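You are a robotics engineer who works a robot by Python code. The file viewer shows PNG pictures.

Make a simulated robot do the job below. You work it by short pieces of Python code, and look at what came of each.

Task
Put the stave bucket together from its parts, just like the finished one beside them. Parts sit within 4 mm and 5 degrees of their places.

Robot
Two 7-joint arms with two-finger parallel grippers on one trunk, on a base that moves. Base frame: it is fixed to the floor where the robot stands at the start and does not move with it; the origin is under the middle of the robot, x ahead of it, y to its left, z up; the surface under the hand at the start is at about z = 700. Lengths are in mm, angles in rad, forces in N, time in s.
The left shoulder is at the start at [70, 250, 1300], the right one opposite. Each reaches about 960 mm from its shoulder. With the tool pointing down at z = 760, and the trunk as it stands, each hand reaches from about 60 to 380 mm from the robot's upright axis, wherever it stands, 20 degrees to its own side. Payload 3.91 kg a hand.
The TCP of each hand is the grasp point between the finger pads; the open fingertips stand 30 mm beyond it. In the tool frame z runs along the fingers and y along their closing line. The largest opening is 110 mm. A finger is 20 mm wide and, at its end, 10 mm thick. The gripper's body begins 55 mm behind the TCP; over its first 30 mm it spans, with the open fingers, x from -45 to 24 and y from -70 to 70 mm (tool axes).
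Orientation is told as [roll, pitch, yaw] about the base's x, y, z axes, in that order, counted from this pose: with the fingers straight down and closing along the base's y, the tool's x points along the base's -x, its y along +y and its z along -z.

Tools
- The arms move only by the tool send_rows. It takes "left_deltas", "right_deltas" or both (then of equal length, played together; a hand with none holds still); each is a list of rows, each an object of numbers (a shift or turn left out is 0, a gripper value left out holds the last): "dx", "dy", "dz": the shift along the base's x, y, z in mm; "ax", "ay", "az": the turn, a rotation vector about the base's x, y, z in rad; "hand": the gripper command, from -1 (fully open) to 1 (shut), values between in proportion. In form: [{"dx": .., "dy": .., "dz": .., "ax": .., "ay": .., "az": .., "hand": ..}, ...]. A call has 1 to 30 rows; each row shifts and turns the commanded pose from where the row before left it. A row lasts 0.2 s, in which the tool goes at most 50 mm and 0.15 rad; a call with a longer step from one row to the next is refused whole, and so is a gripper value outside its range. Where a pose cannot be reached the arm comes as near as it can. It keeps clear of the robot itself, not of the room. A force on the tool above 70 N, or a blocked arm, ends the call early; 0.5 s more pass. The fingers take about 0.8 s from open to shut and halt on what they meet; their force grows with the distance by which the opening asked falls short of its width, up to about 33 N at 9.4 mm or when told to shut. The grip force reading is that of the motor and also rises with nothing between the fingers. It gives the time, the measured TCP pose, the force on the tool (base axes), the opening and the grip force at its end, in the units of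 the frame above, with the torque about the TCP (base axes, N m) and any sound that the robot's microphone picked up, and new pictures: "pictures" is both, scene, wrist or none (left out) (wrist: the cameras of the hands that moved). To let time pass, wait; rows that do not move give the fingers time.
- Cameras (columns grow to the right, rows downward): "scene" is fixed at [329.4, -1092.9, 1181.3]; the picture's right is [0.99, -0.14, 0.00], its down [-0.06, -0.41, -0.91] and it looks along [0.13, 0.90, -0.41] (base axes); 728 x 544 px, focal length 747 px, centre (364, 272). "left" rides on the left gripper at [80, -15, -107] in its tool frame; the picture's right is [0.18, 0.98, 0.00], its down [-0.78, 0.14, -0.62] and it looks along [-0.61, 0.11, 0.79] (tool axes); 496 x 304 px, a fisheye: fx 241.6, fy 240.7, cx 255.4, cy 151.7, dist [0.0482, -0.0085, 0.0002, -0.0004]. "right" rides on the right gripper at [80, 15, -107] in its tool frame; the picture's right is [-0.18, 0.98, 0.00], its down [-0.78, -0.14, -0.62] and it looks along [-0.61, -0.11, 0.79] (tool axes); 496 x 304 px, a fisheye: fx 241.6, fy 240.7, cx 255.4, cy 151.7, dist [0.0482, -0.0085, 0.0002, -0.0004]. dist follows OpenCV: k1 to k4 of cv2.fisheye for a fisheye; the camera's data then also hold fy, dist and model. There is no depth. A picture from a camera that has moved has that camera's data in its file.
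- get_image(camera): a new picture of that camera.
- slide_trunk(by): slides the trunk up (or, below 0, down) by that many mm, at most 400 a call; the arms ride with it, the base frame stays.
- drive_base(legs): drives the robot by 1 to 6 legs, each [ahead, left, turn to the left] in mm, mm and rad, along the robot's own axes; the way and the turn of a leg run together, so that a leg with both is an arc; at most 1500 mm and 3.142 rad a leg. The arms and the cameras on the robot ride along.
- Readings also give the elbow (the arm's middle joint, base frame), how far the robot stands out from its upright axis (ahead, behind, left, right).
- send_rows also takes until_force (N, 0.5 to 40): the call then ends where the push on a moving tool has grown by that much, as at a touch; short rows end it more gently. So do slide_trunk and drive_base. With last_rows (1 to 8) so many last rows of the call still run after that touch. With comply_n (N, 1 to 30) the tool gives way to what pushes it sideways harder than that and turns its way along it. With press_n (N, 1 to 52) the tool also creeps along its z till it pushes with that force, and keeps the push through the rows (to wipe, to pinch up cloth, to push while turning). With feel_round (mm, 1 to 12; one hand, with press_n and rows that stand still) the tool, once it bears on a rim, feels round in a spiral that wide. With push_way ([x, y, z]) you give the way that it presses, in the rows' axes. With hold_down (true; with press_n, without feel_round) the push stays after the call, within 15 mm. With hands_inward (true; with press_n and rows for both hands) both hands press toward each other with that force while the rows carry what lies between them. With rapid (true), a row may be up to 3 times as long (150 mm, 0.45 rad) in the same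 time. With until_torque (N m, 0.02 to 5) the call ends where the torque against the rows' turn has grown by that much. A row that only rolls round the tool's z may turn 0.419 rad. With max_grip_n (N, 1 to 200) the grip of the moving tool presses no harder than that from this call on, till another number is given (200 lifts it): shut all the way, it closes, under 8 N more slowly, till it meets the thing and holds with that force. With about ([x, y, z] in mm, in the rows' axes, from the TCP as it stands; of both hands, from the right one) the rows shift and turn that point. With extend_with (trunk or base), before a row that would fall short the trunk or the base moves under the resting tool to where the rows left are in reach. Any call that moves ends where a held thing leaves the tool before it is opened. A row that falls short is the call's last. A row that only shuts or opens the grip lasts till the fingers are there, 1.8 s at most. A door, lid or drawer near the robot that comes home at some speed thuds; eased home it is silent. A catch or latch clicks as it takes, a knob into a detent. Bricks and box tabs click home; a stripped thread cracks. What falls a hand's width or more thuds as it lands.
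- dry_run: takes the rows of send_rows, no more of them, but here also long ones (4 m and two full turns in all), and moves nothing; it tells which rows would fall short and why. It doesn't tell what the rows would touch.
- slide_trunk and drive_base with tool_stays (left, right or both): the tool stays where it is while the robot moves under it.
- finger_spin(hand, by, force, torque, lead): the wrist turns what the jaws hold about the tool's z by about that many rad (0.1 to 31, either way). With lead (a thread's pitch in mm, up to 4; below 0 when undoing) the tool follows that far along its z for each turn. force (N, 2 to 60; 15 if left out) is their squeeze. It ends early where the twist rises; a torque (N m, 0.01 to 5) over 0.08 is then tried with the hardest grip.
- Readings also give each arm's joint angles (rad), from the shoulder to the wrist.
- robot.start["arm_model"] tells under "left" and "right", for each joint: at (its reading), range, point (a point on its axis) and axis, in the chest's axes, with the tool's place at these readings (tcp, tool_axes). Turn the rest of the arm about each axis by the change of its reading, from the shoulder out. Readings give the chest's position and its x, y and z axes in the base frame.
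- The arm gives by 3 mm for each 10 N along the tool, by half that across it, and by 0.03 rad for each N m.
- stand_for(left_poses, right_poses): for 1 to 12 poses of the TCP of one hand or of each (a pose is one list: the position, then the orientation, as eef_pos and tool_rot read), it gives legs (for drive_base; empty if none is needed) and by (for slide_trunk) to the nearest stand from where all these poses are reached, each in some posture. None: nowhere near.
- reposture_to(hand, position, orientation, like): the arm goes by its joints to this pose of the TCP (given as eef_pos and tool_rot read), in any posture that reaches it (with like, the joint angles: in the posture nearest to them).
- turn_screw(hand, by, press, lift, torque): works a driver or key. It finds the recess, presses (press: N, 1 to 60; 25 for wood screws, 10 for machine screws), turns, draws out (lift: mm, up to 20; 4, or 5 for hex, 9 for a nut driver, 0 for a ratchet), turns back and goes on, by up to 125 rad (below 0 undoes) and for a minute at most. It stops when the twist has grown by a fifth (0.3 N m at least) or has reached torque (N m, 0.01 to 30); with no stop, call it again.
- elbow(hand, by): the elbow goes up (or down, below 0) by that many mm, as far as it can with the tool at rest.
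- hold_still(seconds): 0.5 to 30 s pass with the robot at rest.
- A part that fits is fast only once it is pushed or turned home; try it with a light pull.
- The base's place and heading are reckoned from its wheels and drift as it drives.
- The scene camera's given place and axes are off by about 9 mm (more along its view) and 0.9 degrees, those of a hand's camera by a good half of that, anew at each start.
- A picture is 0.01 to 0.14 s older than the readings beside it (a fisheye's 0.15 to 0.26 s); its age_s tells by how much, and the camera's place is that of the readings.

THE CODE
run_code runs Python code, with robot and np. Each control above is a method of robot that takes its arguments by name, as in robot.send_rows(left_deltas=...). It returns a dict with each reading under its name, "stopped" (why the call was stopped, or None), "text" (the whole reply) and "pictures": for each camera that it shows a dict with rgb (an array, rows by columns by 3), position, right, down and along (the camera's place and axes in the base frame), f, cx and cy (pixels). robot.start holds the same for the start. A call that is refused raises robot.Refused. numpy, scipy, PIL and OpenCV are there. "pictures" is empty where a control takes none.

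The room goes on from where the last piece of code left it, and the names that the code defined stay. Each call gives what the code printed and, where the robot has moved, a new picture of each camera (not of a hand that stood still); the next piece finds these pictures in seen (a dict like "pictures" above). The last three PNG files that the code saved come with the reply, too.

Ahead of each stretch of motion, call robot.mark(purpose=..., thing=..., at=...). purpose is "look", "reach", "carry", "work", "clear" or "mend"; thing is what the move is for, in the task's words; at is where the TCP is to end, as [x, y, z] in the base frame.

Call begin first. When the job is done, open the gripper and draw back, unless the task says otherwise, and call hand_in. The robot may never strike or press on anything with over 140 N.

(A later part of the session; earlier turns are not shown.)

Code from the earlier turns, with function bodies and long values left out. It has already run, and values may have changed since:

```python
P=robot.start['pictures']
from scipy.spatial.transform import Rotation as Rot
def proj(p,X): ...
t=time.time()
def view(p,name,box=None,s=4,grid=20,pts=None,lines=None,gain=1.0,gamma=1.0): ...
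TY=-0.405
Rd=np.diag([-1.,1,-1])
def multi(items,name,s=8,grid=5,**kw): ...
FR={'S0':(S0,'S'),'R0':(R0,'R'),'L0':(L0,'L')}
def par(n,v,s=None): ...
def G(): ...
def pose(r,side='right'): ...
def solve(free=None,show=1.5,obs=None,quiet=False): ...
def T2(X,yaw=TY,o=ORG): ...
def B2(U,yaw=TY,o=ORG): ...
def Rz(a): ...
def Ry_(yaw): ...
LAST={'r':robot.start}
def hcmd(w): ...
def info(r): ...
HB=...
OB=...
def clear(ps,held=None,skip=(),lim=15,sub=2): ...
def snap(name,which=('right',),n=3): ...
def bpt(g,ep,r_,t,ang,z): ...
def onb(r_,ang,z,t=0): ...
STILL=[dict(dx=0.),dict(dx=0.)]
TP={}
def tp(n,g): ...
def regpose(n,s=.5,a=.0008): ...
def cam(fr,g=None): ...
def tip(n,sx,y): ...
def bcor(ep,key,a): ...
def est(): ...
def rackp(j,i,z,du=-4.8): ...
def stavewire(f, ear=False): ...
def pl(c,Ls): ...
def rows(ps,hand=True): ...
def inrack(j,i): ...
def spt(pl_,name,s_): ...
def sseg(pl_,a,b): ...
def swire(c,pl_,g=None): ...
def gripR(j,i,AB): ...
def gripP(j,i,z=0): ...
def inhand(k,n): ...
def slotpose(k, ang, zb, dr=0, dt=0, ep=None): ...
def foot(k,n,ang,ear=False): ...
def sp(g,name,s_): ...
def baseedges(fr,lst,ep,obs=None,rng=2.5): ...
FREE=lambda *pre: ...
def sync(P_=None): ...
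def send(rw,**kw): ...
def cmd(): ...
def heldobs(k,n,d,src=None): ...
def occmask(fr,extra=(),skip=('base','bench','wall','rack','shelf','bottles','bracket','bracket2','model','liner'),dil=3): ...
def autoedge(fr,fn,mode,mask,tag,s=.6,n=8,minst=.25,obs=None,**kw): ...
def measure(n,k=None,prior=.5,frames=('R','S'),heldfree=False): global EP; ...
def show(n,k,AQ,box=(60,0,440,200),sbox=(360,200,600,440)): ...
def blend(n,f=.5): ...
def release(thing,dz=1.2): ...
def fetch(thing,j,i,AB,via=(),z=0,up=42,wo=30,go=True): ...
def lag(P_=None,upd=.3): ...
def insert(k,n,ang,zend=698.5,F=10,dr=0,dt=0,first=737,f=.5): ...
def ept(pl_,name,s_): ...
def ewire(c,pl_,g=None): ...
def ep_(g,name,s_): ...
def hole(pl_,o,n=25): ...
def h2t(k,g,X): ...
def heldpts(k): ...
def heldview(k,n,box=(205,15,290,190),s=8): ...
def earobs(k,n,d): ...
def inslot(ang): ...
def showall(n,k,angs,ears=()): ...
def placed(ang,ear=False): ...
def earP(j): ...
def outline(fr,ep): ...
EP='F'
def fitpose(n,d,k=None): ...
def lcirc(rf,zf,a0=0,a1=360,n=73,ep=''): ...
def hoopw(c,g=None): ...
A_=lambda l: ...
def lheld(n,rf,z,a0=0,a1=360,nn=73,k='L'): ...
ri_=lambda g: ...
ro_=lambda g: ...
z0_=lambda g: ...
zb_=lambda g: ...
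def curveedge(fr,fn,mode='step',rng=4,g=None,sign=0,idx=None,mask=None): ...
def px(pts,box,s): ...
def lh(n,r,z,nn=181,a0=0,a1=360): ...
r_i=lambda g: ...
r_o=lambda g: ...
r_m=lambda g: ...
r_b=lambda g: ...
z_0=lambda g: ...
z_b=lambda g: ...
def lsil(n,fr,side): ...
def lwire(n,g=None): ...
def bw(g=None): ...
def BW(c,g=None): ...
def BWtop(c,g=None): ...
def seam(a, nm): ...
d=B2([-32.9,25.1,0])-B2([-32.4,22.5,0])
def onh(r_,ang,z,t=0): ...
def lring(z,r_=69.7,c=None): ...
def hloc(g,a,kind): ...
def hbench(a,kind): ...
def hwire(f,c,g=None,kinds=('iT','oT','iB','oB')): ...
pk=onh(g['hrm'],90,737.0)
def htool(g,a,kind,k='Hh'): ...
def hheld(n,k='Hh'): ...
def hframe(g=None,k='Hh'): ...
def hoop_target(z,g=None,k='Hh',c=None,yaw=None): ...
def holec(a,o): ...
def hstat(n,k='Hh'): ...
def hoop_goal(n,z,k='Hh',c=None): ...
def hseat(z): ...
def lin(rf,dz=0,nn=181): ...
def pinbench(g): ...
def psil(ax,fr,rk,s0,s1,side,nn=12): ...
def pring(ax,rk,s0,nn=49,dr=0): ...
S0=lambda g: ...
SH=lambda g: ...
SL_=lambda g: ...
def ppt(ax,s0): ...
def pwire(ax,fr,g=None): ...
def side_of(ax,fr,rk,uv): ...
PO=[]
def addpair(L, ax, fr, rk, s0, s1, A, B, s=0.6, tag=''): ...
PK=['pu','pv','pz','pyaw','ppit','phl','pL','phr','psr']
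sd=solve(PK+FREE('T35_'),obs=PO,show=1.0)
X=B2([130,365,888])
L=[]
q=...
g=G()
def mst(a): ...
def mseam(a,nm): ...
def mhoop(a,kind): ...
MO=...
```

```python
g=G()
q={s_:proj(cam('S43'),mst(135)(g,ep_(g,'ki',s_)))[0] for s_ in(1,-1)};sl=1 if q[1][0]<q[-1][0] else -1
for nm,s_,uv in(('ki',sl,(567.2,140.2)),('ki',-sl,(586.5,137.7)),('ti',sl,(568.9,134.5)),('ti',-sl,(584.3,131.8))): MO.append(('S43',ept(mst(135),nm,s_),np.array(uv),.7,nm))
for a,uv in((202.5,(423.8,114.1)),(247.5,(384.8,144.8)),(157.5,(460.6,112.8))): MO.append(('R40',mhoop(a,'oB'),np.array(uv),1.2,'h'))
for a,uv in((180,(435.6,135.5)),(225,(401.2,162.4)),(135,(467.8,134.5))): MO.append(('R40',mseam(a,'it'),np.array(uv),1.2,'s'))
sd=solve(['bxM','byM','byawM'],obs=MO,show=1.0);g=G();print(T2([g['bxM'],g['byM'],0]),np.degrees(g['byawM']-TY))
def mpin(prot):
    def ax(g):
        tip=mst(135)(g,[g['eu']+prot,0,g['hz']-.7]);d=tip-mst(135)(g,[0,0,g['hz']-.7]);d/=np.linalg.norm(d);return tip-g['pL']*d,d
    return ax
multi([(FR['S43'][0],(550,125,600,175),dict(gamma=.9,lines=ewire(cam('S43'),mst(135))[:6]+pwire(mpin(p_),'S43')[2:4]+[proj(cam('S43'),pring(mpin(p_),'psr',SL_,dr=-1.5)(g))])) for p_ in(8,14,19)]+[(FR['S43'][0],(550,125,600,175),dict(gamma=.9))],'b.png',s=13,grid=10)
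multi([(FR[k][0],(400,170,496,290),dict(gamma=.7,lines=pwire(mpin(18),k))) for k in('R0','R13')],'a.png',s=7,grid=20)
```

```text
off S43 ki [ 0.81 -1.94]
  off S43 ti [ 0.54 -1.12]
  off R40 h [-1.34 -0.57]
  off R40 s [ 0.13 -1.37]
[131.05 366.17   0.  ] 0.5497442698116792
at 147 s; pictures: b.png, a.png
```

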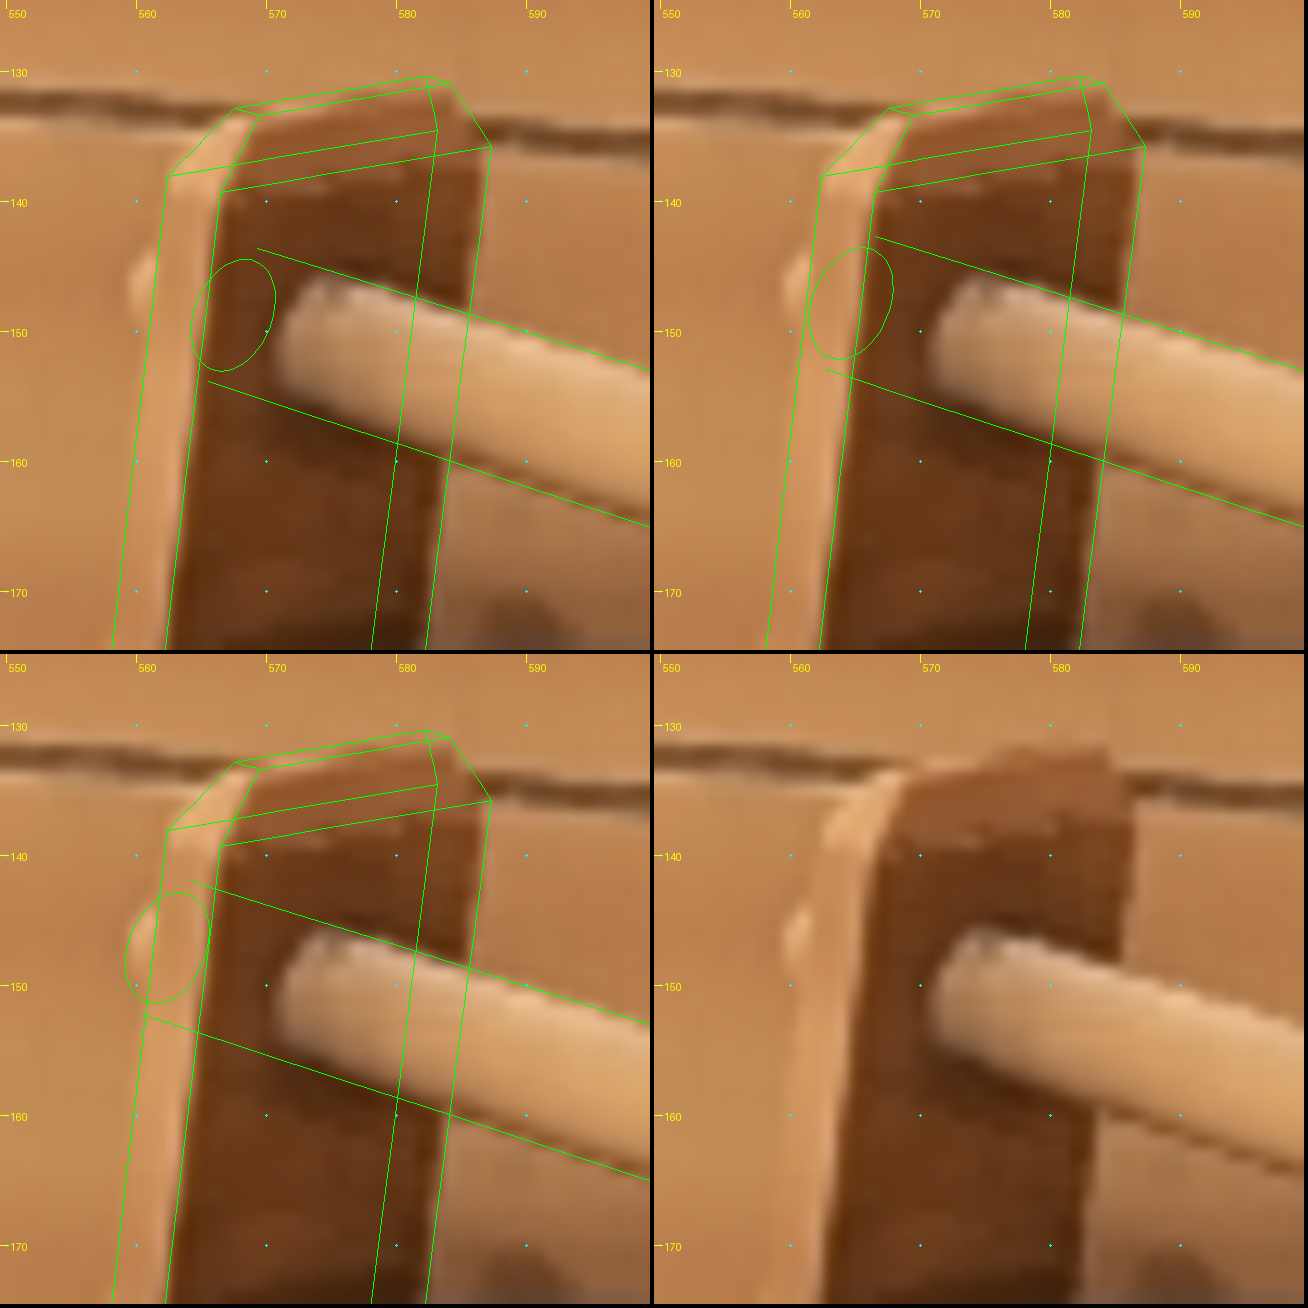

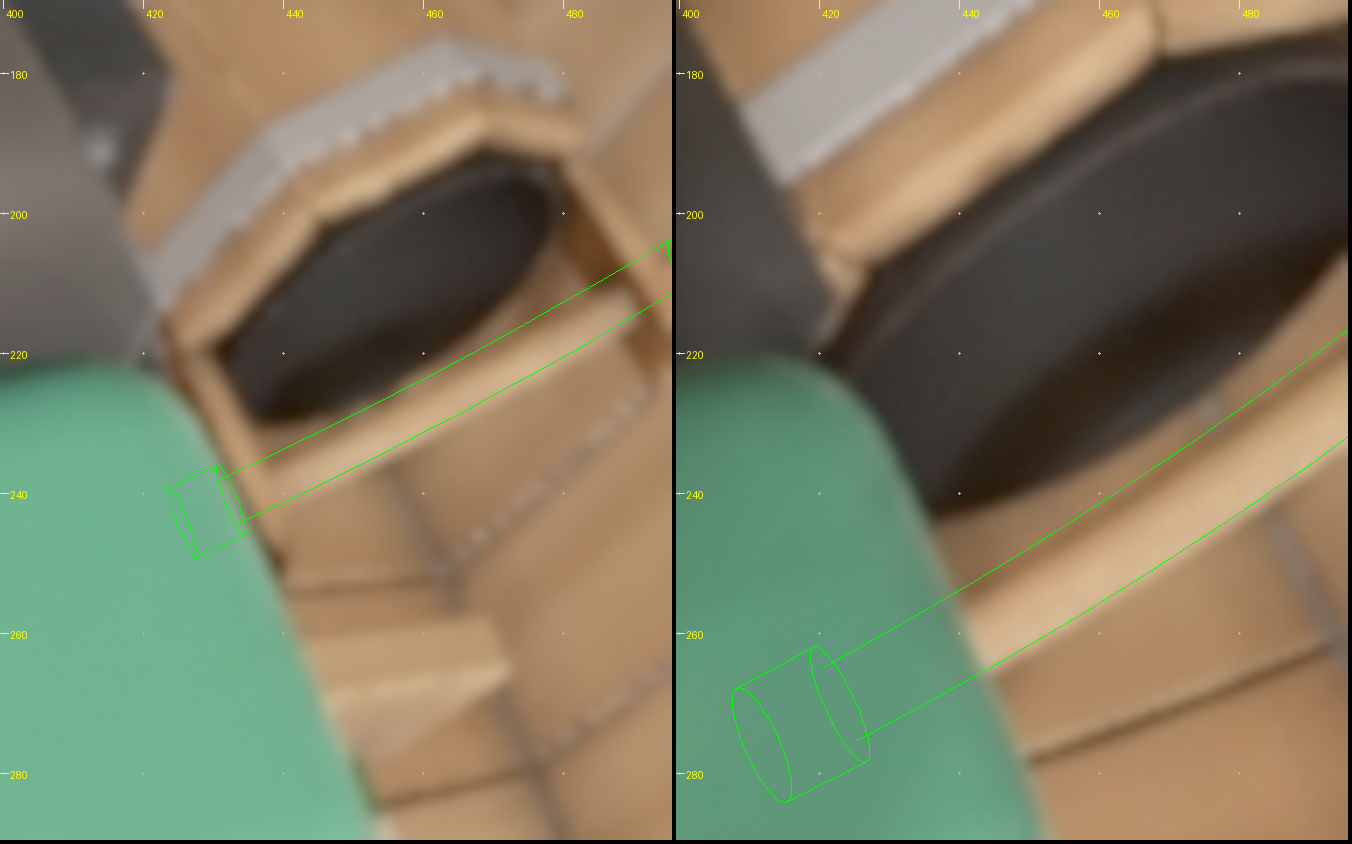

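```python
AM=robot.start['arm_model']['right']
def fk(q,chest=np.array([2,-1,1299.2])):
    P=np.array(AM['point'],float);A=np.array(AM['axis'],float);t=np.array(AM['tcp'],float);Rt=np.array(AM['tool_axes'],float).T
    for i in range(7):
        Ri=Rot.from_rotvec(A[i]/np.linalg.norm(A[i])*(q[i]-AM['at'][i])).as_matrix();o=P[i].copy()
        P[i+1:]=(P[i+1:]-o)@Ri.T+o;A[i+1:]=A[i+1:]@Ri.T;t=Ri@(t-o)+o;Rt=Ri@Rt
    return t+chest,Rt,P+chest,A
def ikstep(q,p,Rm):
    q=np.array(q,float)
    for _ in range(30):
        t,Rt,P,A=fk(q);e=np.r_[p-t,300*Rot.from_matrix(Rm@Rt.T).as_rotvec()]
        if np.linalg.norm(e)<.05: break
        J=np.r_[np.cross(A,t-P).T,300*A.T];dq=J.T@np.linalg.solve(J@J.T+25*np.eye(6),e);q+=dq*min(1,.2/np.abs(dq).max())
    return q
def armsim(ps,q=None,lim=45):
    q=np.array(LAST['r']['right_joint angles'] if q is None else q);best={};Q=[]
    for k,(p,Rm,_) in enumerate(ps):
        q=ikstep(q,p,Rm);Q.append(q);t,Rt,P,A=fk(q)
        for nm,pts,rad in(('fore',np.linspace(P[3],P[5],20),48),('elb',P[3:4],70),('wr',np.linspace(P[5],P[5]+60*Rt[:,2],3),52)):
            U=T2(pts)
            for on,(c,h,yw) in OB.items():
                z=np.abs((U-c)@Rz(yw))-h;d=(np.linalg.norm(np.maximum(z,0),axis=1)+np.minimum(z.max(1),0)).min()-rad
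                if d<best.get((nm,on),(lim,))[0]: best[(nm,on)]=(round(float(d)),k)
    print('arm near',best);return Q
q=LAST['r']['right_joint angles'];t,Rt,P,A=fk(q);print(t,P[3],P[5],pose(LAST['r'])[0])
TH=np.radians(36)
dt_=np.array([-np.cos(TH),0,np.sin(TH)]);Fc=np.array([-10,0,27.3])+(2.7*np.sin(TH)+.5)*dt_
def pinpose(F,d,roll=0.):
    """TCP pose that holds the head's front face centre at F with the pin along d; roll>0 leans the hand to the pin's left"""
    d=d/np.linalg.norm(d);e=np.cross([0,0,1.],d);e/=np.linalg.norm(e);up=np.cross(d,e)
    up,e=np.cos(roll)*up+np.sin(roll)*e,np.cos(roll)*e-np.sin(roll)*up
    z=np.sin(TH)*d-np.cos(TH)*up;x=-np.cos(TH)*d-np.sin(TH)*up;Rm=np.stack([x,np.cross(z,x),z],1)
    return F-Rm@Fc,Rm
g=G();a,d=pinbench(g);d[2]=0;a[2]=720;Fp=a+g['phl']*d
pk,Rk=pinpose(Fp,d,np.radians(5));print(pk,T2(pk),Rk,Fc)
h1=holec(225,1)(g);h2=holec(45,1)(g);dI=(h2-h1)/np.linalg.norm(h2-h1);print(h1,h2,dI,T2(h1),T2(h2))
pI0,RI=pinpose(h1-dI*(185+12),dI);pI1,_=pinpose(h1,dI);print(pI0,pI1)
print(robot.stand_for(right_poses=[list(p)+list(Rot.from_matrix(R_@Rd.T).as_euler('xyz')) for p,R_ in((pk,Rk),(pI0,RI),(pI1,RI))])['text'][:300])
```

```text
Traceback (most recent call last):
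  File "code112", line 25, in <module>
    q=LAST['r']['right_joint angles'];t,Rt,P,A=fk(q);print(t,P[3],P[5],pose(LAST['r'])[0])
                                                                       ~~~~^^^^^^^^^^^
  File "code10", line 28, in pose
    def pose(r,side='right'): return np.array(r[side+'_eef_pos'],float),Rt(r[side+'_tool_rot'])
                                                                        ~~^^^^^^^^^^^^^^^^^^^^^
TypeError: 'numpy.ndarray' object is not callable
at 147 s; pictures: none, as the robot has not moved
```

```python
def Rt(rot): return Rot.from_euler('xyz',rot).as_matrix()@Rd
import types
def gl(fn):
    out=set()
    def rec(co):
        out.update(co.co_names)
        for c_ in co.co_consts:
            if isinstance(c_,types.CodeType): rec(c_)
    rec(fn.__code__);return out
GL=globals()
used={}
for nm in ['pose','path','rows','send','clear','handpts','snap','avg','regpose','campose','avgpose','cam','adj','tp','proj','solve','sp','ep_','bpt','B2','T2','info','cmd','hcmd','pl','multi','view','inslot','G','par']:
    for x in gl(GL[nm]):
        if x in GL and not callable(GL[x]) and not isinstance(GL[x],types.ModuleType): used.setdefault(x,[]).append(nm)
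print({k:(type(GL[k]).__name__,v) for k,v in used.items()})
print(pose(LAST['r']),TP['43'])
```

```text
{'LAST': ('dict', ['path', 'send', 'snap']), 'r_': ('dict', ['path', 'handpts', 'solve']), 'CM': ('dict', ['send', 'cmd']), 'robot': ('Robot', ['send', 'avg']), 'OB': ('dict', ['clear']), 'HB': ('dict', ['handpts']), 'FR': ('dict', ['snap', 'regpose', 'cam']), 'TP': ('dict', ['regpose', 'tp']), 'MA': ('ndarray', ['campose', 'cam']), 'MP': ('ndarray', ['campose', 'cam']), 'PAR': ('dict', ['solve', 'inslot', 'G', 'par']), 'x': ('str', ['solve']), 'OBS': ('list', ['solve']), 'T8': ('float64', ['sp']), 'EP': ('str', ['inslot'])}
(array([ 586.2, -272.7,  874.5]), array([[-0.95,  0.33, -0.01],
       [ 0.33,  0.94, -0.03],
       [ 0.  , -0.03, -1.  ]])) (array([ 586.21, -273.02,  874.67]), array([[-0.94,  0.33, -0.01],
       [ 0.33,  0.94, -0.03],
       [ 0.  , -0.03, -1.  ]]))
at 147 s; pictures: none, as the robot has not moved
```

```python
_o=fk(LAST['r']['right_joint angles']);print(_o[0],_o[2][3],_o[2][5],pose(LAST['r'])[0])
TH=np.radians(36)
dt_=np.array([-np.cos(TH),0,np.sin(TH)]);Fc=np.array([-10,0,27.3])+(2.7*np.sin(TH)+.5)*dt_
def pinpose(F,d,roll=0.):
    """TCP pose that holds the head's front face centre at F with the pin along d; roll>0 leans the hand to the pin's left"""
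    d=d/np.linalg.norm(d);e=np.cross([0,0,1.],d);e/=np.linalg.norm(e);up=np.cross(d,e)
    up,e=np.cos(roll)*up+np.sin(roll)*e,np.cos(roll)*e-np.sin(roll)*up
    z=np.sin(TH)*d-np.cos(TH)*up;x=-np.cos(TH)*d-np.sin(TH)*up;Rm=np.stack([x,np.cross(z,x),z],1)
    return F-Rm@Fc,Rm
g=G();a,d=pinbench(g);d[2]=0;a[2]=720;Fp=a+g['phl']*d
pk,Rk=pinpose(Fp,d,np.radians(5));print(pk,T2(pk),Rk,Fc)
h1=holec(225,1)(g);h2=holec(45,1)(g);dI=(h2-h1)/np.linalg.norm(h2-h1);print(h1,h2,dI,T2(h1),T2(h2))
pI0,RI=pinpose(h1-dI*(185+12),dI);pI1,_=pinpose(h1,dI);print(pI0,pI1)
print(robot.stand_for(right_poses=[[float(x) for x in list(p)+list(Rot.from_matrix(R_@Rd.T).as_euler('xyz'))] for p,R_ in((pk,Rk),(pI0,RI),(pI1,RI))])['text'][:300])
```

```text
[ 586.24 -271.82  875.97] [ 296.86 -494.79 1077.38] [ 587.33 -265.16 1065.85] [ 586.2 -272.7  874.5]
[ 668.3  -515.43  736.15] [132.29 -79.65 736.15] [[-0.27 -0.92  0.29]
 [-0.76  0.39  0.51]
 [-0.59 -0.09 -0.81]] [-11.69   0.    28.53]
[ 484.01 -389.83  888.54] [ 631.82 -317.4   888.54] [0.9  0.44 0.  ] [-86.58 -36.82 888.54] [ 20.73  87.99 888.54]
[ 283.56 -488.06  904.75] [ 460.47 -401.37  904.75]
legs: [[150.0, 0.0, 0.0]]
by: -100.0
at 147 s; pictures: scene
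```

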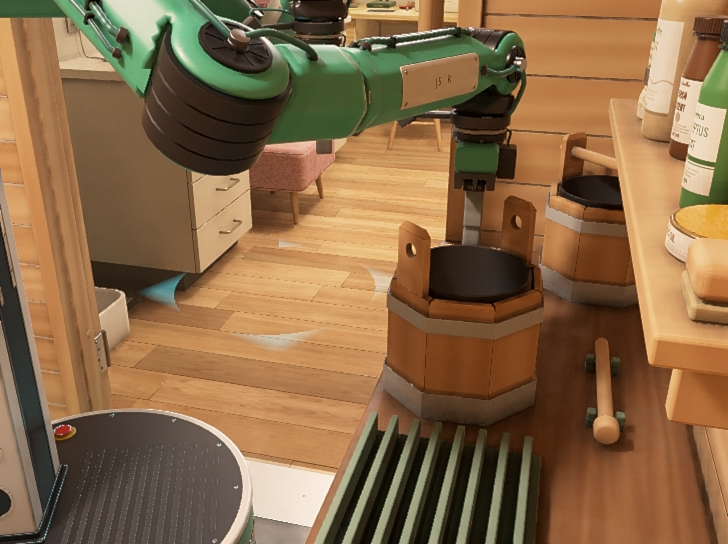

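```python
def setlean(deg,exit_=27.0):
    global TH,dt_,Fc
    TH=np.radians(deg);dt_=np.array([-np.cos(TH),0,np.sin(TH)]);Fc=np.array([-10,0,exit_])+((30-exit_)*np.sin(TH)+.7)*dt_
def eul(p,R_): return [float(x) for x in list(p)+list(Rot.from_matrix(R_@Rd.T).as_euler('xyz'))]
OB['hoopA']=([-32.6,25.9,817],[87,36,9],np.radians(4.3))
for i in (1,2,3): OB[f'hoop{i}']=([-32.6,25.9,817],[87,36,9],np.radians(4.3+45*i))
for th,ro in((30,10),(25,10),(22,12),(20,10),(15,12)):
    setlean(th);pk,Rk=pinpose(Fp,d,np.radians(ro));pI0,RI=pinpose(h1-dI*(185+12),dI);pI1,_=pinpose(h1,dI)
    w=pk-190*Rk[:,2];print(th,ro,T2(w),round(np.linalg.norm(w-[70,-250,1299])))
    print('  ',[robot.stand_for(right_poses=[eul(p,R_)])['text'].replace('\n',' ') for p,R_ in((pk,Rk),(pI0,RI),(pI1,RI))])
    clear([(pk,Rk,38),(pk,Rk,38)],lim=35)
```

```text
30 10 [ 102.3  -172.9   900.15] 748
   ['legs: [[75.0, -75.0, 0.0]] by: -100.0', 'legs: [] by: 0.0', 'legs: [] by: 0.0']
rows 1 near: {('body', 'rack'): (28.0, 1), ('wrist', 'shelf'): (8.6, 1), ('wrist', 'bottles'): (29.7, 1), ('fing', 'bench'): (2.6, 1)}
25 10 [ 100.58 -156.29  909.52] 739
   ['legs: [[75.0, -75.0, 0.0]] by: -100.0', 'legs: [] by: 0.0', 'legs: [] by: 0.0']
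rows 1 near: {('body', 'rack'): (33.3, 1), ('wrist', 'shelf'): (0.4, 1), ('wrist', 'bottles'): (21.3, 1), ('fing', 'bench'): (4.0, 1), ('fing', 'base'): (34.8, 1)}
22 12 [  92.91 -145.97  913.14] 730
   ['legs: [[75.0, -75.0, 0.0]] by: -100.0', 'legs: [] by: 0.0', 'legs: [] by: 0.0']
rows 1 near: {('body', 'rack'): (33.8, 1), ('wrist', 'shelf'): (-2.0, 1), ('wrist', 'bottles'): (20.0, 1), ('fing', 'bench'): (3.9, 1), ('fing', 'base'): (33.8, 1)}
20 10 [  99.12 -138.9   917.45] 732
   ['legs: [[75.0, -75.0, 0.0]] by: -100.0', 'legs: [] by: 0.0', 'legs: [] by: 0.0']
rows 1 near: {('wrist', 'shelf'): (-5.0, 1), ('wrist', 'bottles'): (15.1, 1), ('fing', 'bench'): (5.5, 1), ('fing', 'base'): (34.3, 1)}
15 12 [  90.82 -120.89  922.49] 721
   ['legs: [[75.0, 0.0, 0.0]] by: -100.0', 'legs: [] by: 0.0', 'legs: [] by: 0.0']
rows 1 near: {('wrist', 'shelf'): (-8.5, 1), ('wrist', 'bottles'): (12.7, 1), ('fing', 'bench'): (6.1, 1), ('fing', 'base'): (33.1, 1)}
at 147 s; pictures: scene
```

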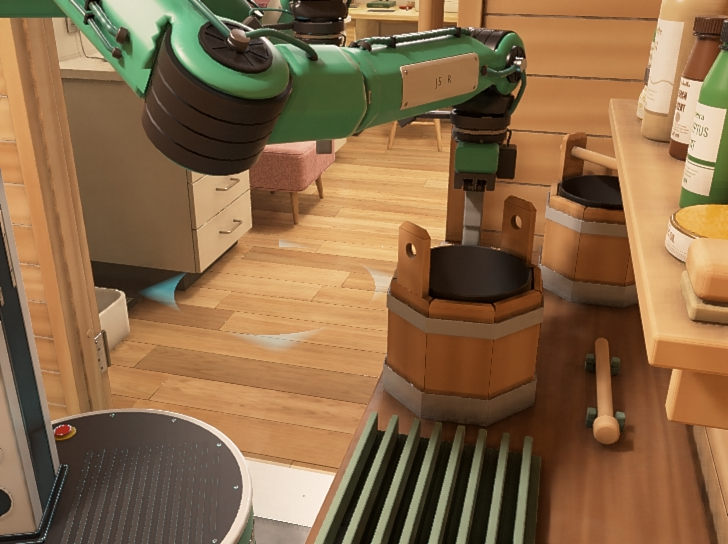

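```python
def armlines(fr):
    r=FR[fr][2];t,R_,P,A=fk(r['right_joint angles']);c=cam(fr);w=P[5]+(pose(r)[0]-t)
    vdir=(w-c['position']);vdir/=np.linalg.norm(vdir);e1=np.cross(vdir,[0,0,1.]);e1/=np.linalg.norm(e1);e2=np.cross(e1,vdir);tt=np.linspace(0,2*np.pi,40)[:,None]
    return [proj(c,w+rad*(np.cos(tt)*e1+np.sin(tt)*e2)) for rad in(2,40,50,60)]+[proj(c,np.array([P[3],w,pose(r)[0]]))],proj(c,w)[0]
its=[]
for fr in('S43','S35','S37','S32'):
    ln,q=armlines(fr);x0=int(q[0])-130;y0=max(0,int(q[1])-70);its.append((FR[fr][0],(x0,y0,x0+200,y0+160),dict(lines=ln)))
multi(its,'b.png',s=3.8,grid=20)
print({k:(v.min(0),v.max(0)) for k,v in HB.items()})
print([k for k in FR if k[0]=='S'])
```

```text
Traceback (most recent call last):
  File "code116", line 7, in <module>
    ln,q=armlines(fr);x0=int(q[0])-130;y0=max(0,int(q[1])-70);its.append((FR[fr][0],(x0,y0,x0+200,y0+160),dict(lines=ln)))
         ~~~~~~~~^^^^
  File "code116", line 2, in armlines
    r=FR[fr][2];t,R_,P,A=fk(r['right_joint angles']);c=cam(fr);w=P[5]+(pose(r)[0]-t)
      ~~^^^^
KeyError: 'S37'
at 147 s; pictures: none, as the robot has not moved
```

```python
print([k for k in FR if k[0]=='S'])
its=[]
for fr in('S43','S35','S39','S32'):
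    ln,q=armlines(fr);x0=int(q[0])-130;y0=max(0,int(q[1])-70);its.append((FR[fr][0],(x0,y0,x0+200,y0+160),dict(lines=ln)))
multi(its,'b.png',s=3.8,grid=20)
print({k:(v.min(0),v.max(0)) for k,v in HB.items()})
```

```text
['S0', 'S1', 'S2', 'S3', 'S4', 'S5', 'S7', 'S9', 'S10', 'S11', 'S12', 'S13', 'S14', 'S15', 'S16', 'S17', 'S18', 'S19', 'S20', 'S21', 'S22', 'S23', 'S24', 'S25', 'S26', 'S27', 'S28', 'S29', 'S30', 'S32', 'S33', 'S34', 'S35', 'S36', 'S39', 'S40', 'S41', 'S42', 'S43']
{'body': (array([-45., -56., -92.]), array([ 24.,  56., -52.])), 'wrist': (array([ -48.,  -48., -240.]), array([ 48.,  48., -94.])), 'cam': (array([  30.,  -10., -135.]), array([112.,  40., -98.]))}
at 147 s; pictures: b.png
```

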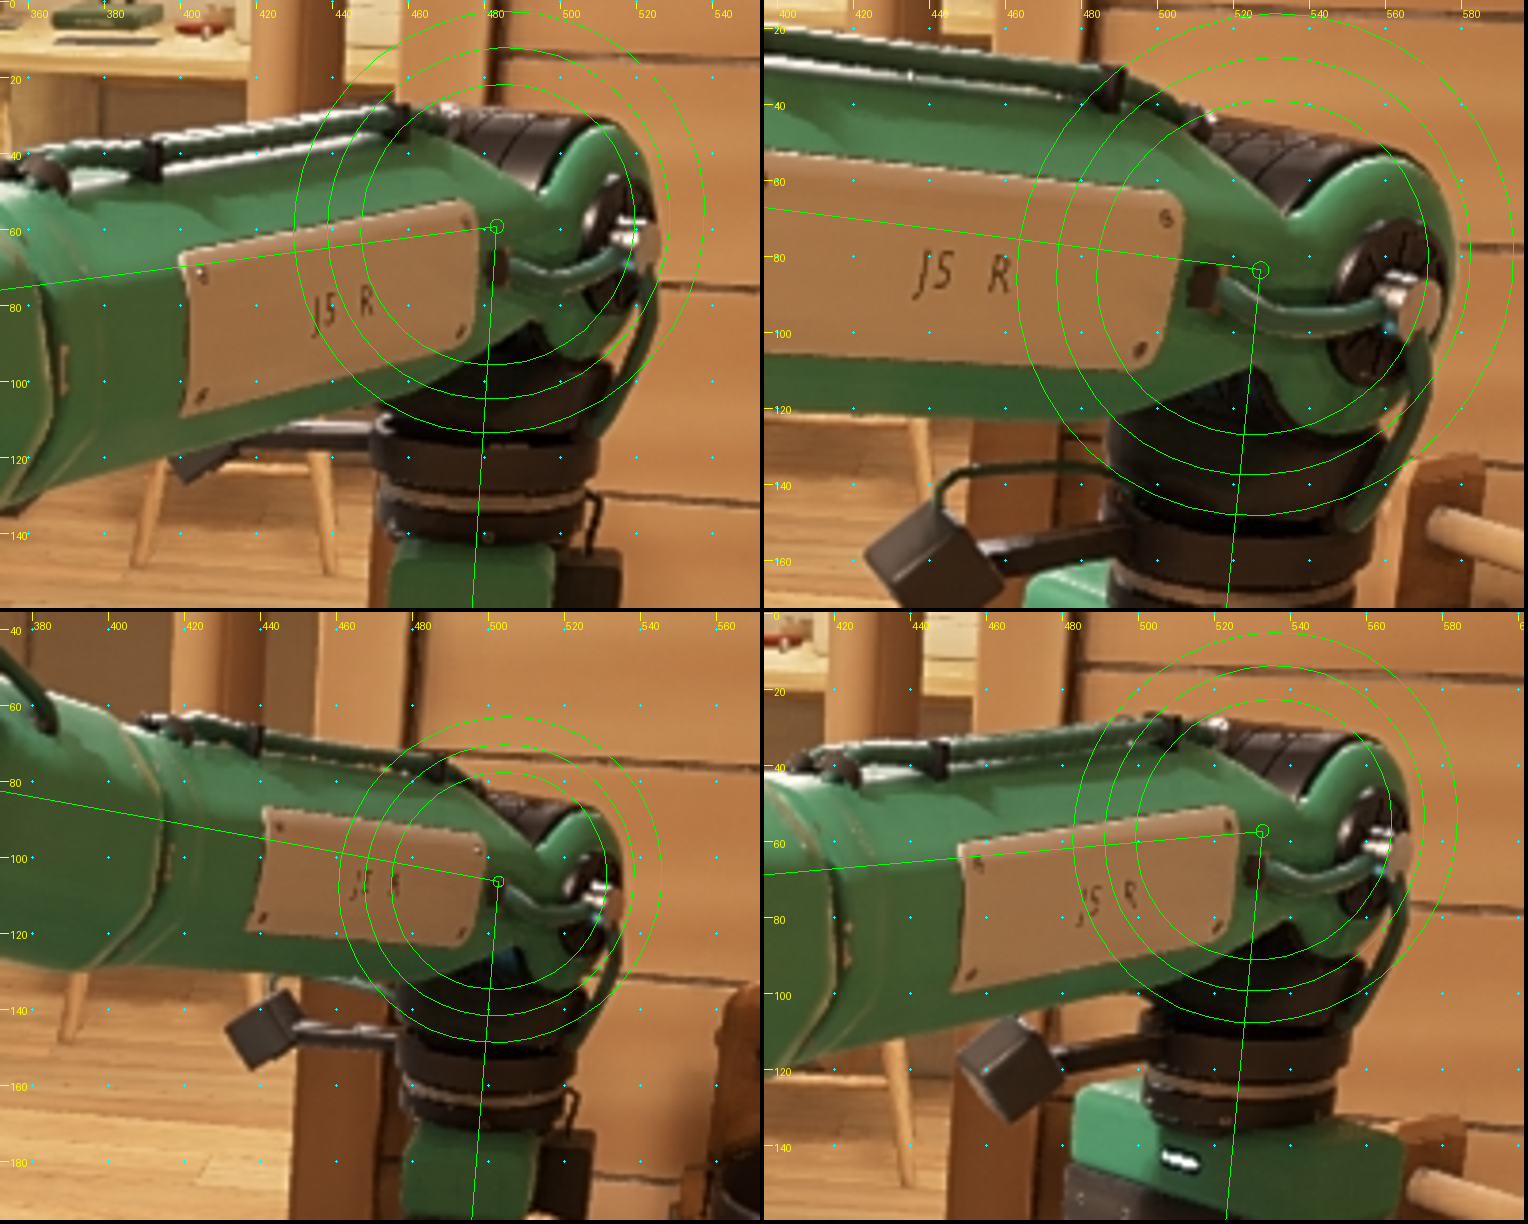

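```python
HB['wrist']=HB['wrist'][HB['wrist'][:,2]>=-200]
g=G();p0,R0=cmd();Pm,Rm=tp('43',g);off=p0-Pm
RV=Ry_(g['byaw'+EP]);RVc=RV@Rm.T@R0
tl=onb(67.9,90,874.7);tlc=tl+off
print(off,Rot.from_matrix(Rm.T@R0).as_rotvec().round(4).tolist(),tlc,p0)
mid=.5*(p0+tlc);mid[2]=p0[2]+11
ps=[(p0,R0,9),(p0+[0,0,9],R0,9),(mid,RVc,18),(tlc+[0,0,9],RVc,18),(tlc+[0,0,3],RVc,18),(tlc,RVc,18)]
robot.mark(purpose='mend',thing='liner',at=[float(x) for x in tl])
r=send(rows(ps)+STILL);info(r)
snap('44',('right','scene','left'));regpose('44');g=G()
view(FR['R44'][0],'a.png',(40,20,320,210),5.4,10,gamma=.55,lines=[proj(cam('R44'),lin(f)(g)) for f in(r_i,r_o)]+BWtop(cam('R44')))
view(FR['S44'][0],'b.png',(395,200,545,315),8,10,gamma=.7)
```

```text
[-0.62  1.55  1.56] [-0.0008, 0.0019, -0.0016] [ 579.67 -287.64  876.26] [ 586.54 -271.37  875.12]
t 148.4 stop: None | pos [ 578.  -287.8  875.3] uv [-40.4   93.98] rot [-0.003, 0.001, -0.324] F [0.4, 0.1, 0.1] M [0.01, 0.03, 0.01] w 18.0 gf 0.0
   q [0.731, 0.747, -0.967, 1.623, 0.991, -1.564, 1.019] elbow [280.6, -510.2, 1080.8] chest [1.6, -1.1, 1299.2] {}
at 148 s; pictures: scene, right, a.png, b.png
```

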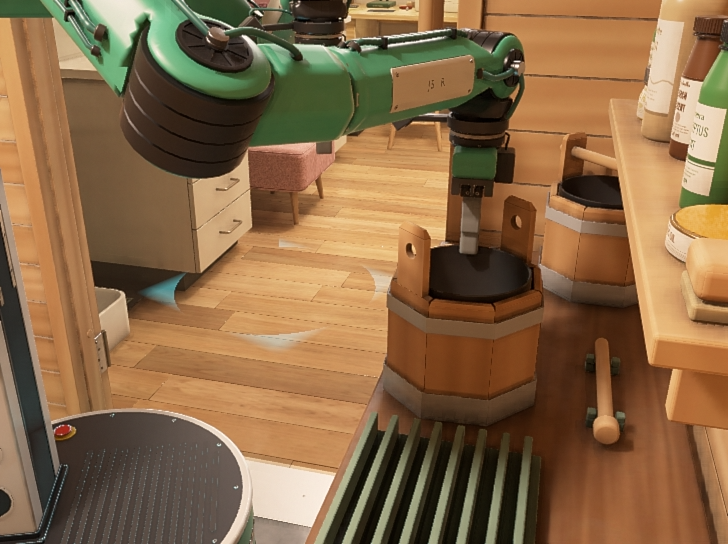

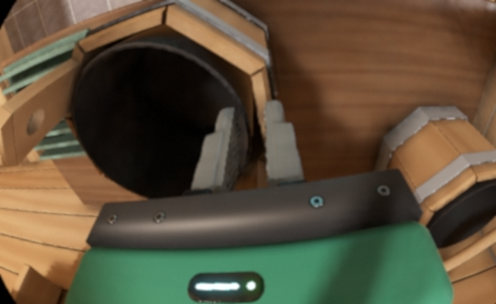

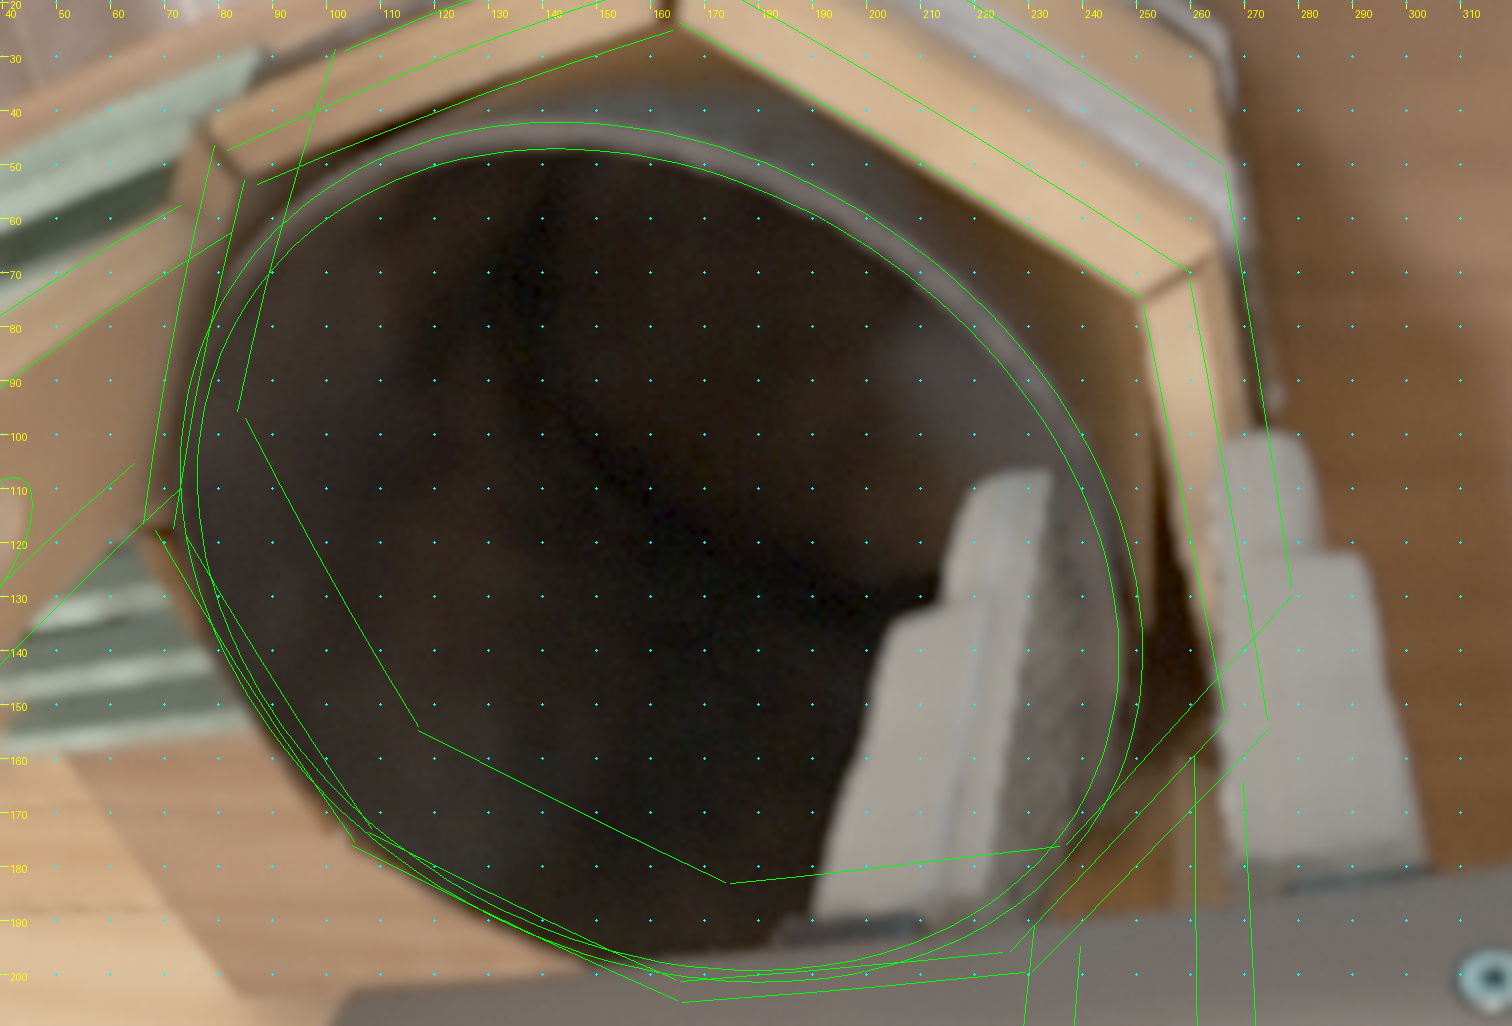

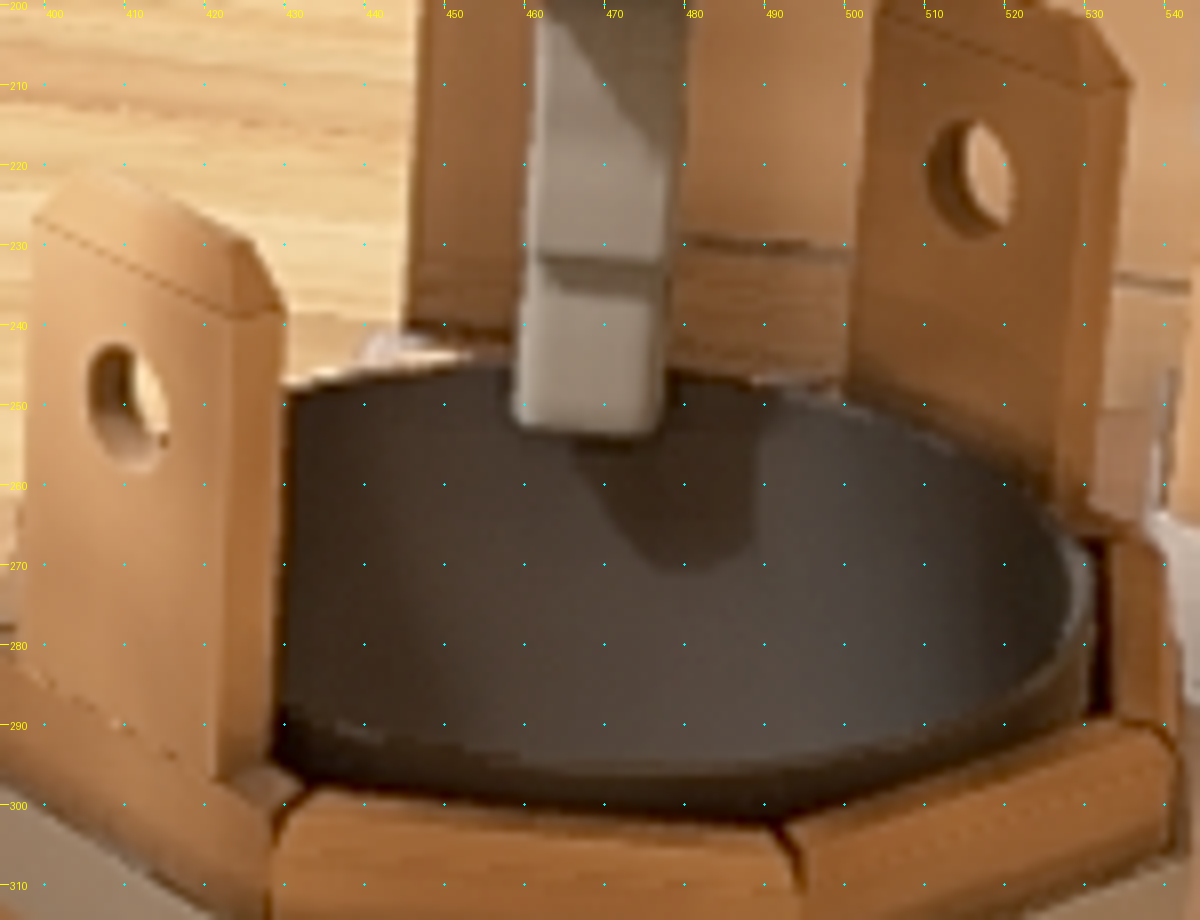

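```python
r=send([dict(hand=hcmd(10)),dict(hand=hcmd(4)),dict(hand=1.0),dict(dx=0.),dict(dx=0.)]);info(r)
snap('45',('right','scene','left'));regpose('45');g=G()
g0=dict(g,ldx=0,ldy=0,lrx=0,lry=0)
view(FR['R45'][0],'a.png',(40,20,320,210),5.4,10,gamma=.55,lines=[proj(cam('R45'),lin(f)(g0)) for f in(r_i,r_o)]+BWtop(cam('R45')))
view(FR['S45'][0],'b.png',(395,200,545,315),8,10,gamma=.7,lines=[proj(cam('S45'),lin(r_m)(g0))])
view(FR['L45'][0],'c.png',(0,90,100,200),8,10,gamma=.6,lines=[proj(cam('L45'),lin(r_m)(g0))])
```

```text
t 150.0 stop: None | pos [ 578.4 -288.2  875.5] uv [-39.87  93.77] rot [0.0, 0.006, -0.328] F [0.3, 1.2, -0.5] M [-0.05, 0.02, -0.06] w 3.9 gf 33.2
   q [0.731, 0.747, -0.965, 1.621, 0.995, -1.566, 1.018] elbow [280.6, -510.2, 1080.8] chest [1.6, -1.0, 1299.2] {}
at 150 s; pictures: scene, right, a.png, b.png, c.png
```

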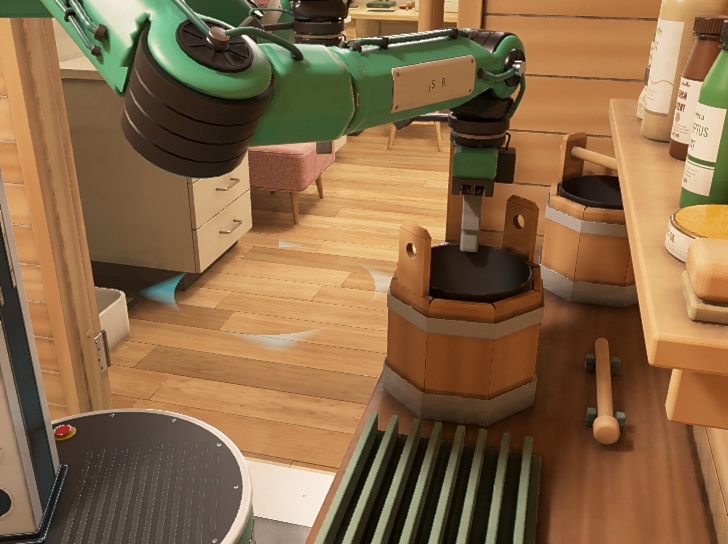

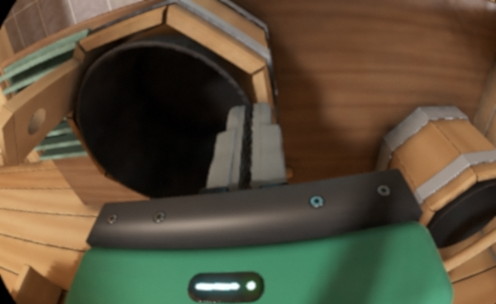

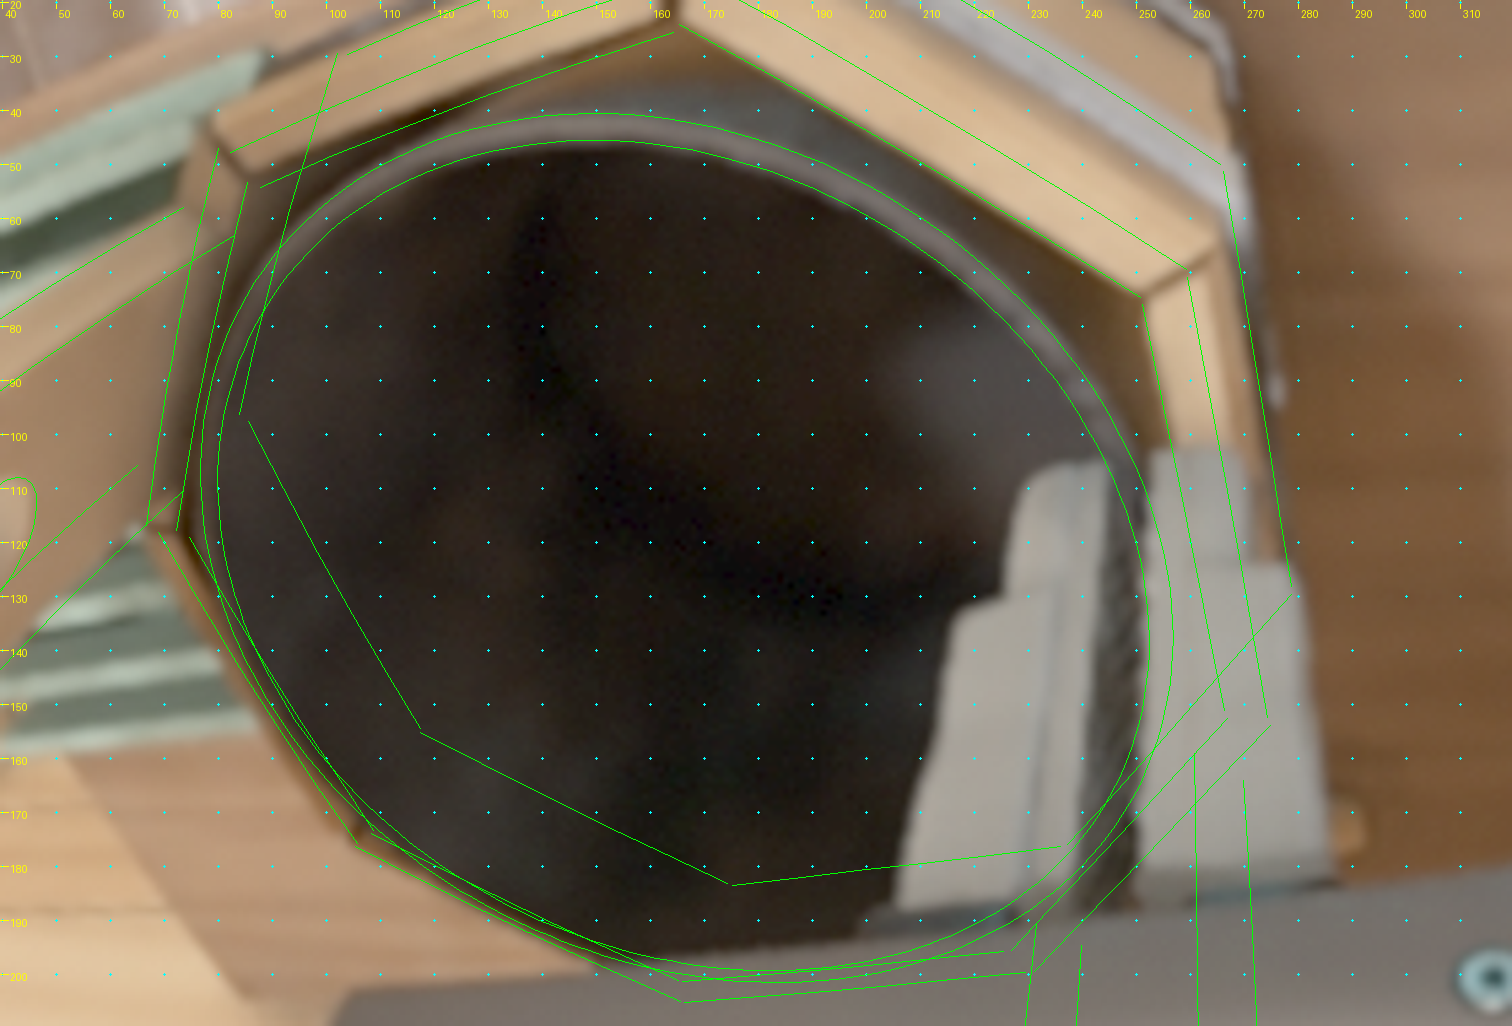

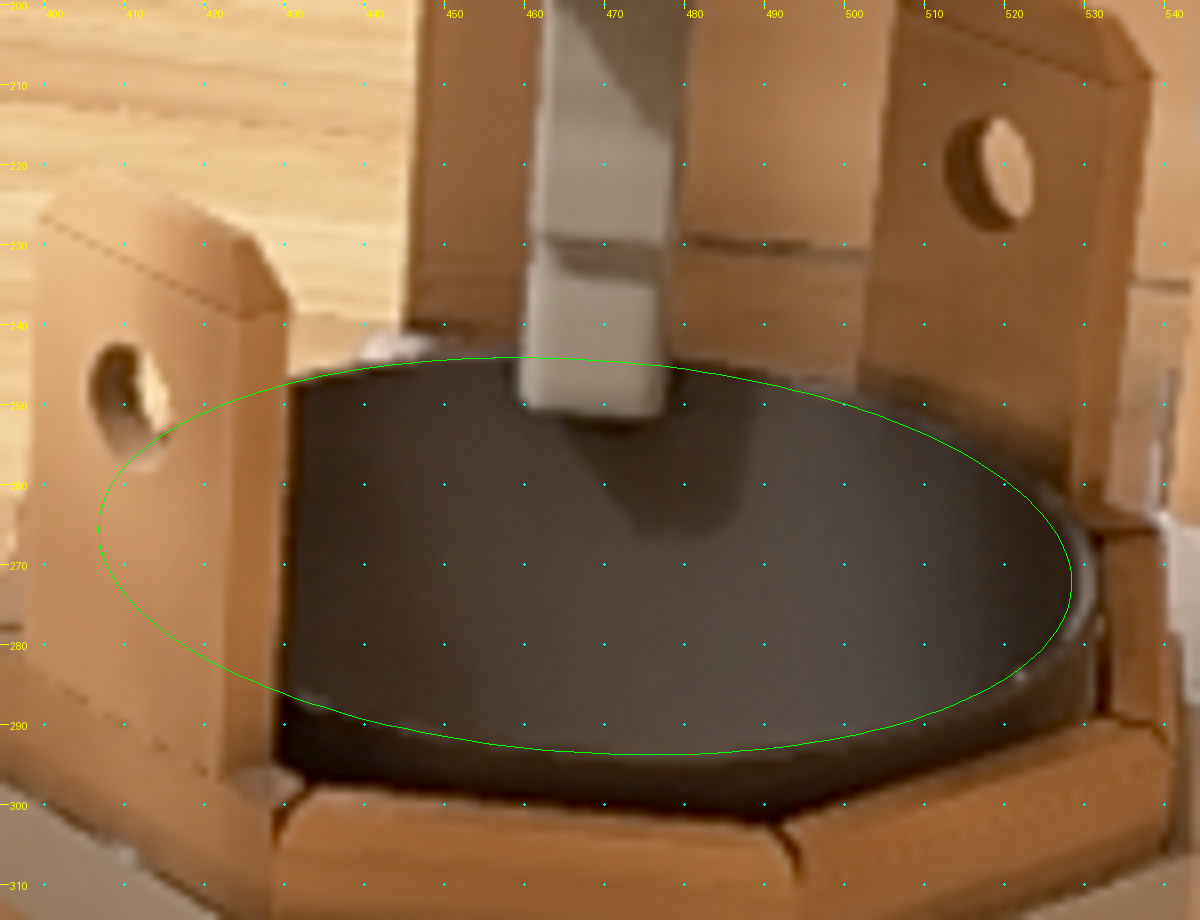

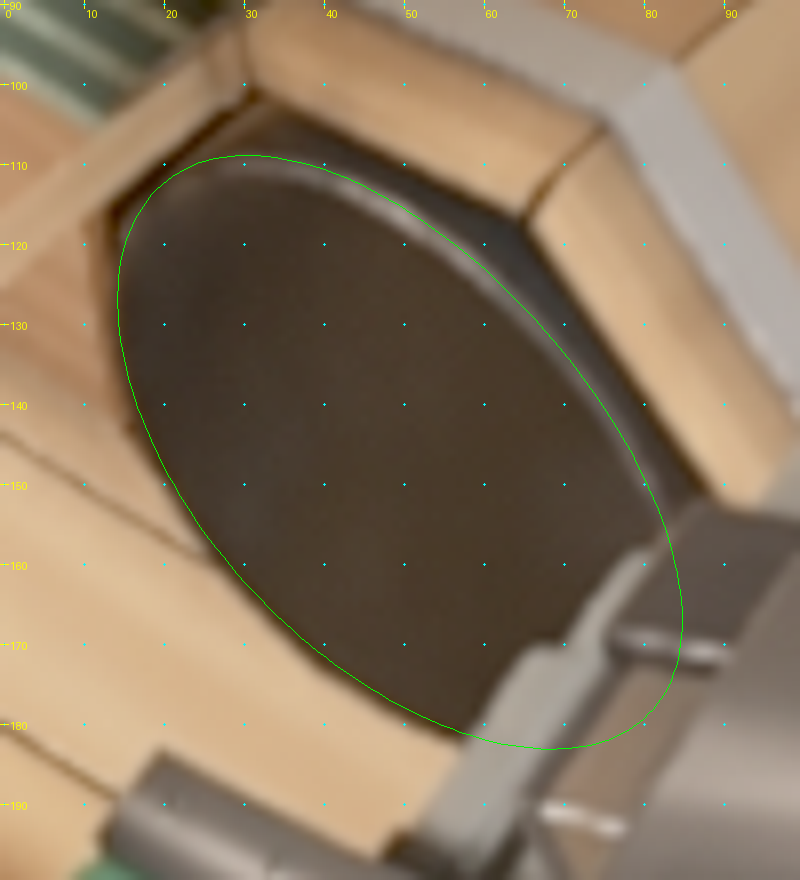

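```python
view(FR['R45'][0],'a.png',(60,10,280,210),6,10,gamma=.5)
multi([(FR[k][0],(485,185,555,330),dict(gamma=.7)) for k in('S44','S45')],'b.png',s=9,grid=10)
view(FR['L45'][0],'c.png',(0,90,100,200),10,10,gamma=.6)
```

```text
at 150 s; pictures: a.png, b.png, c.png
```

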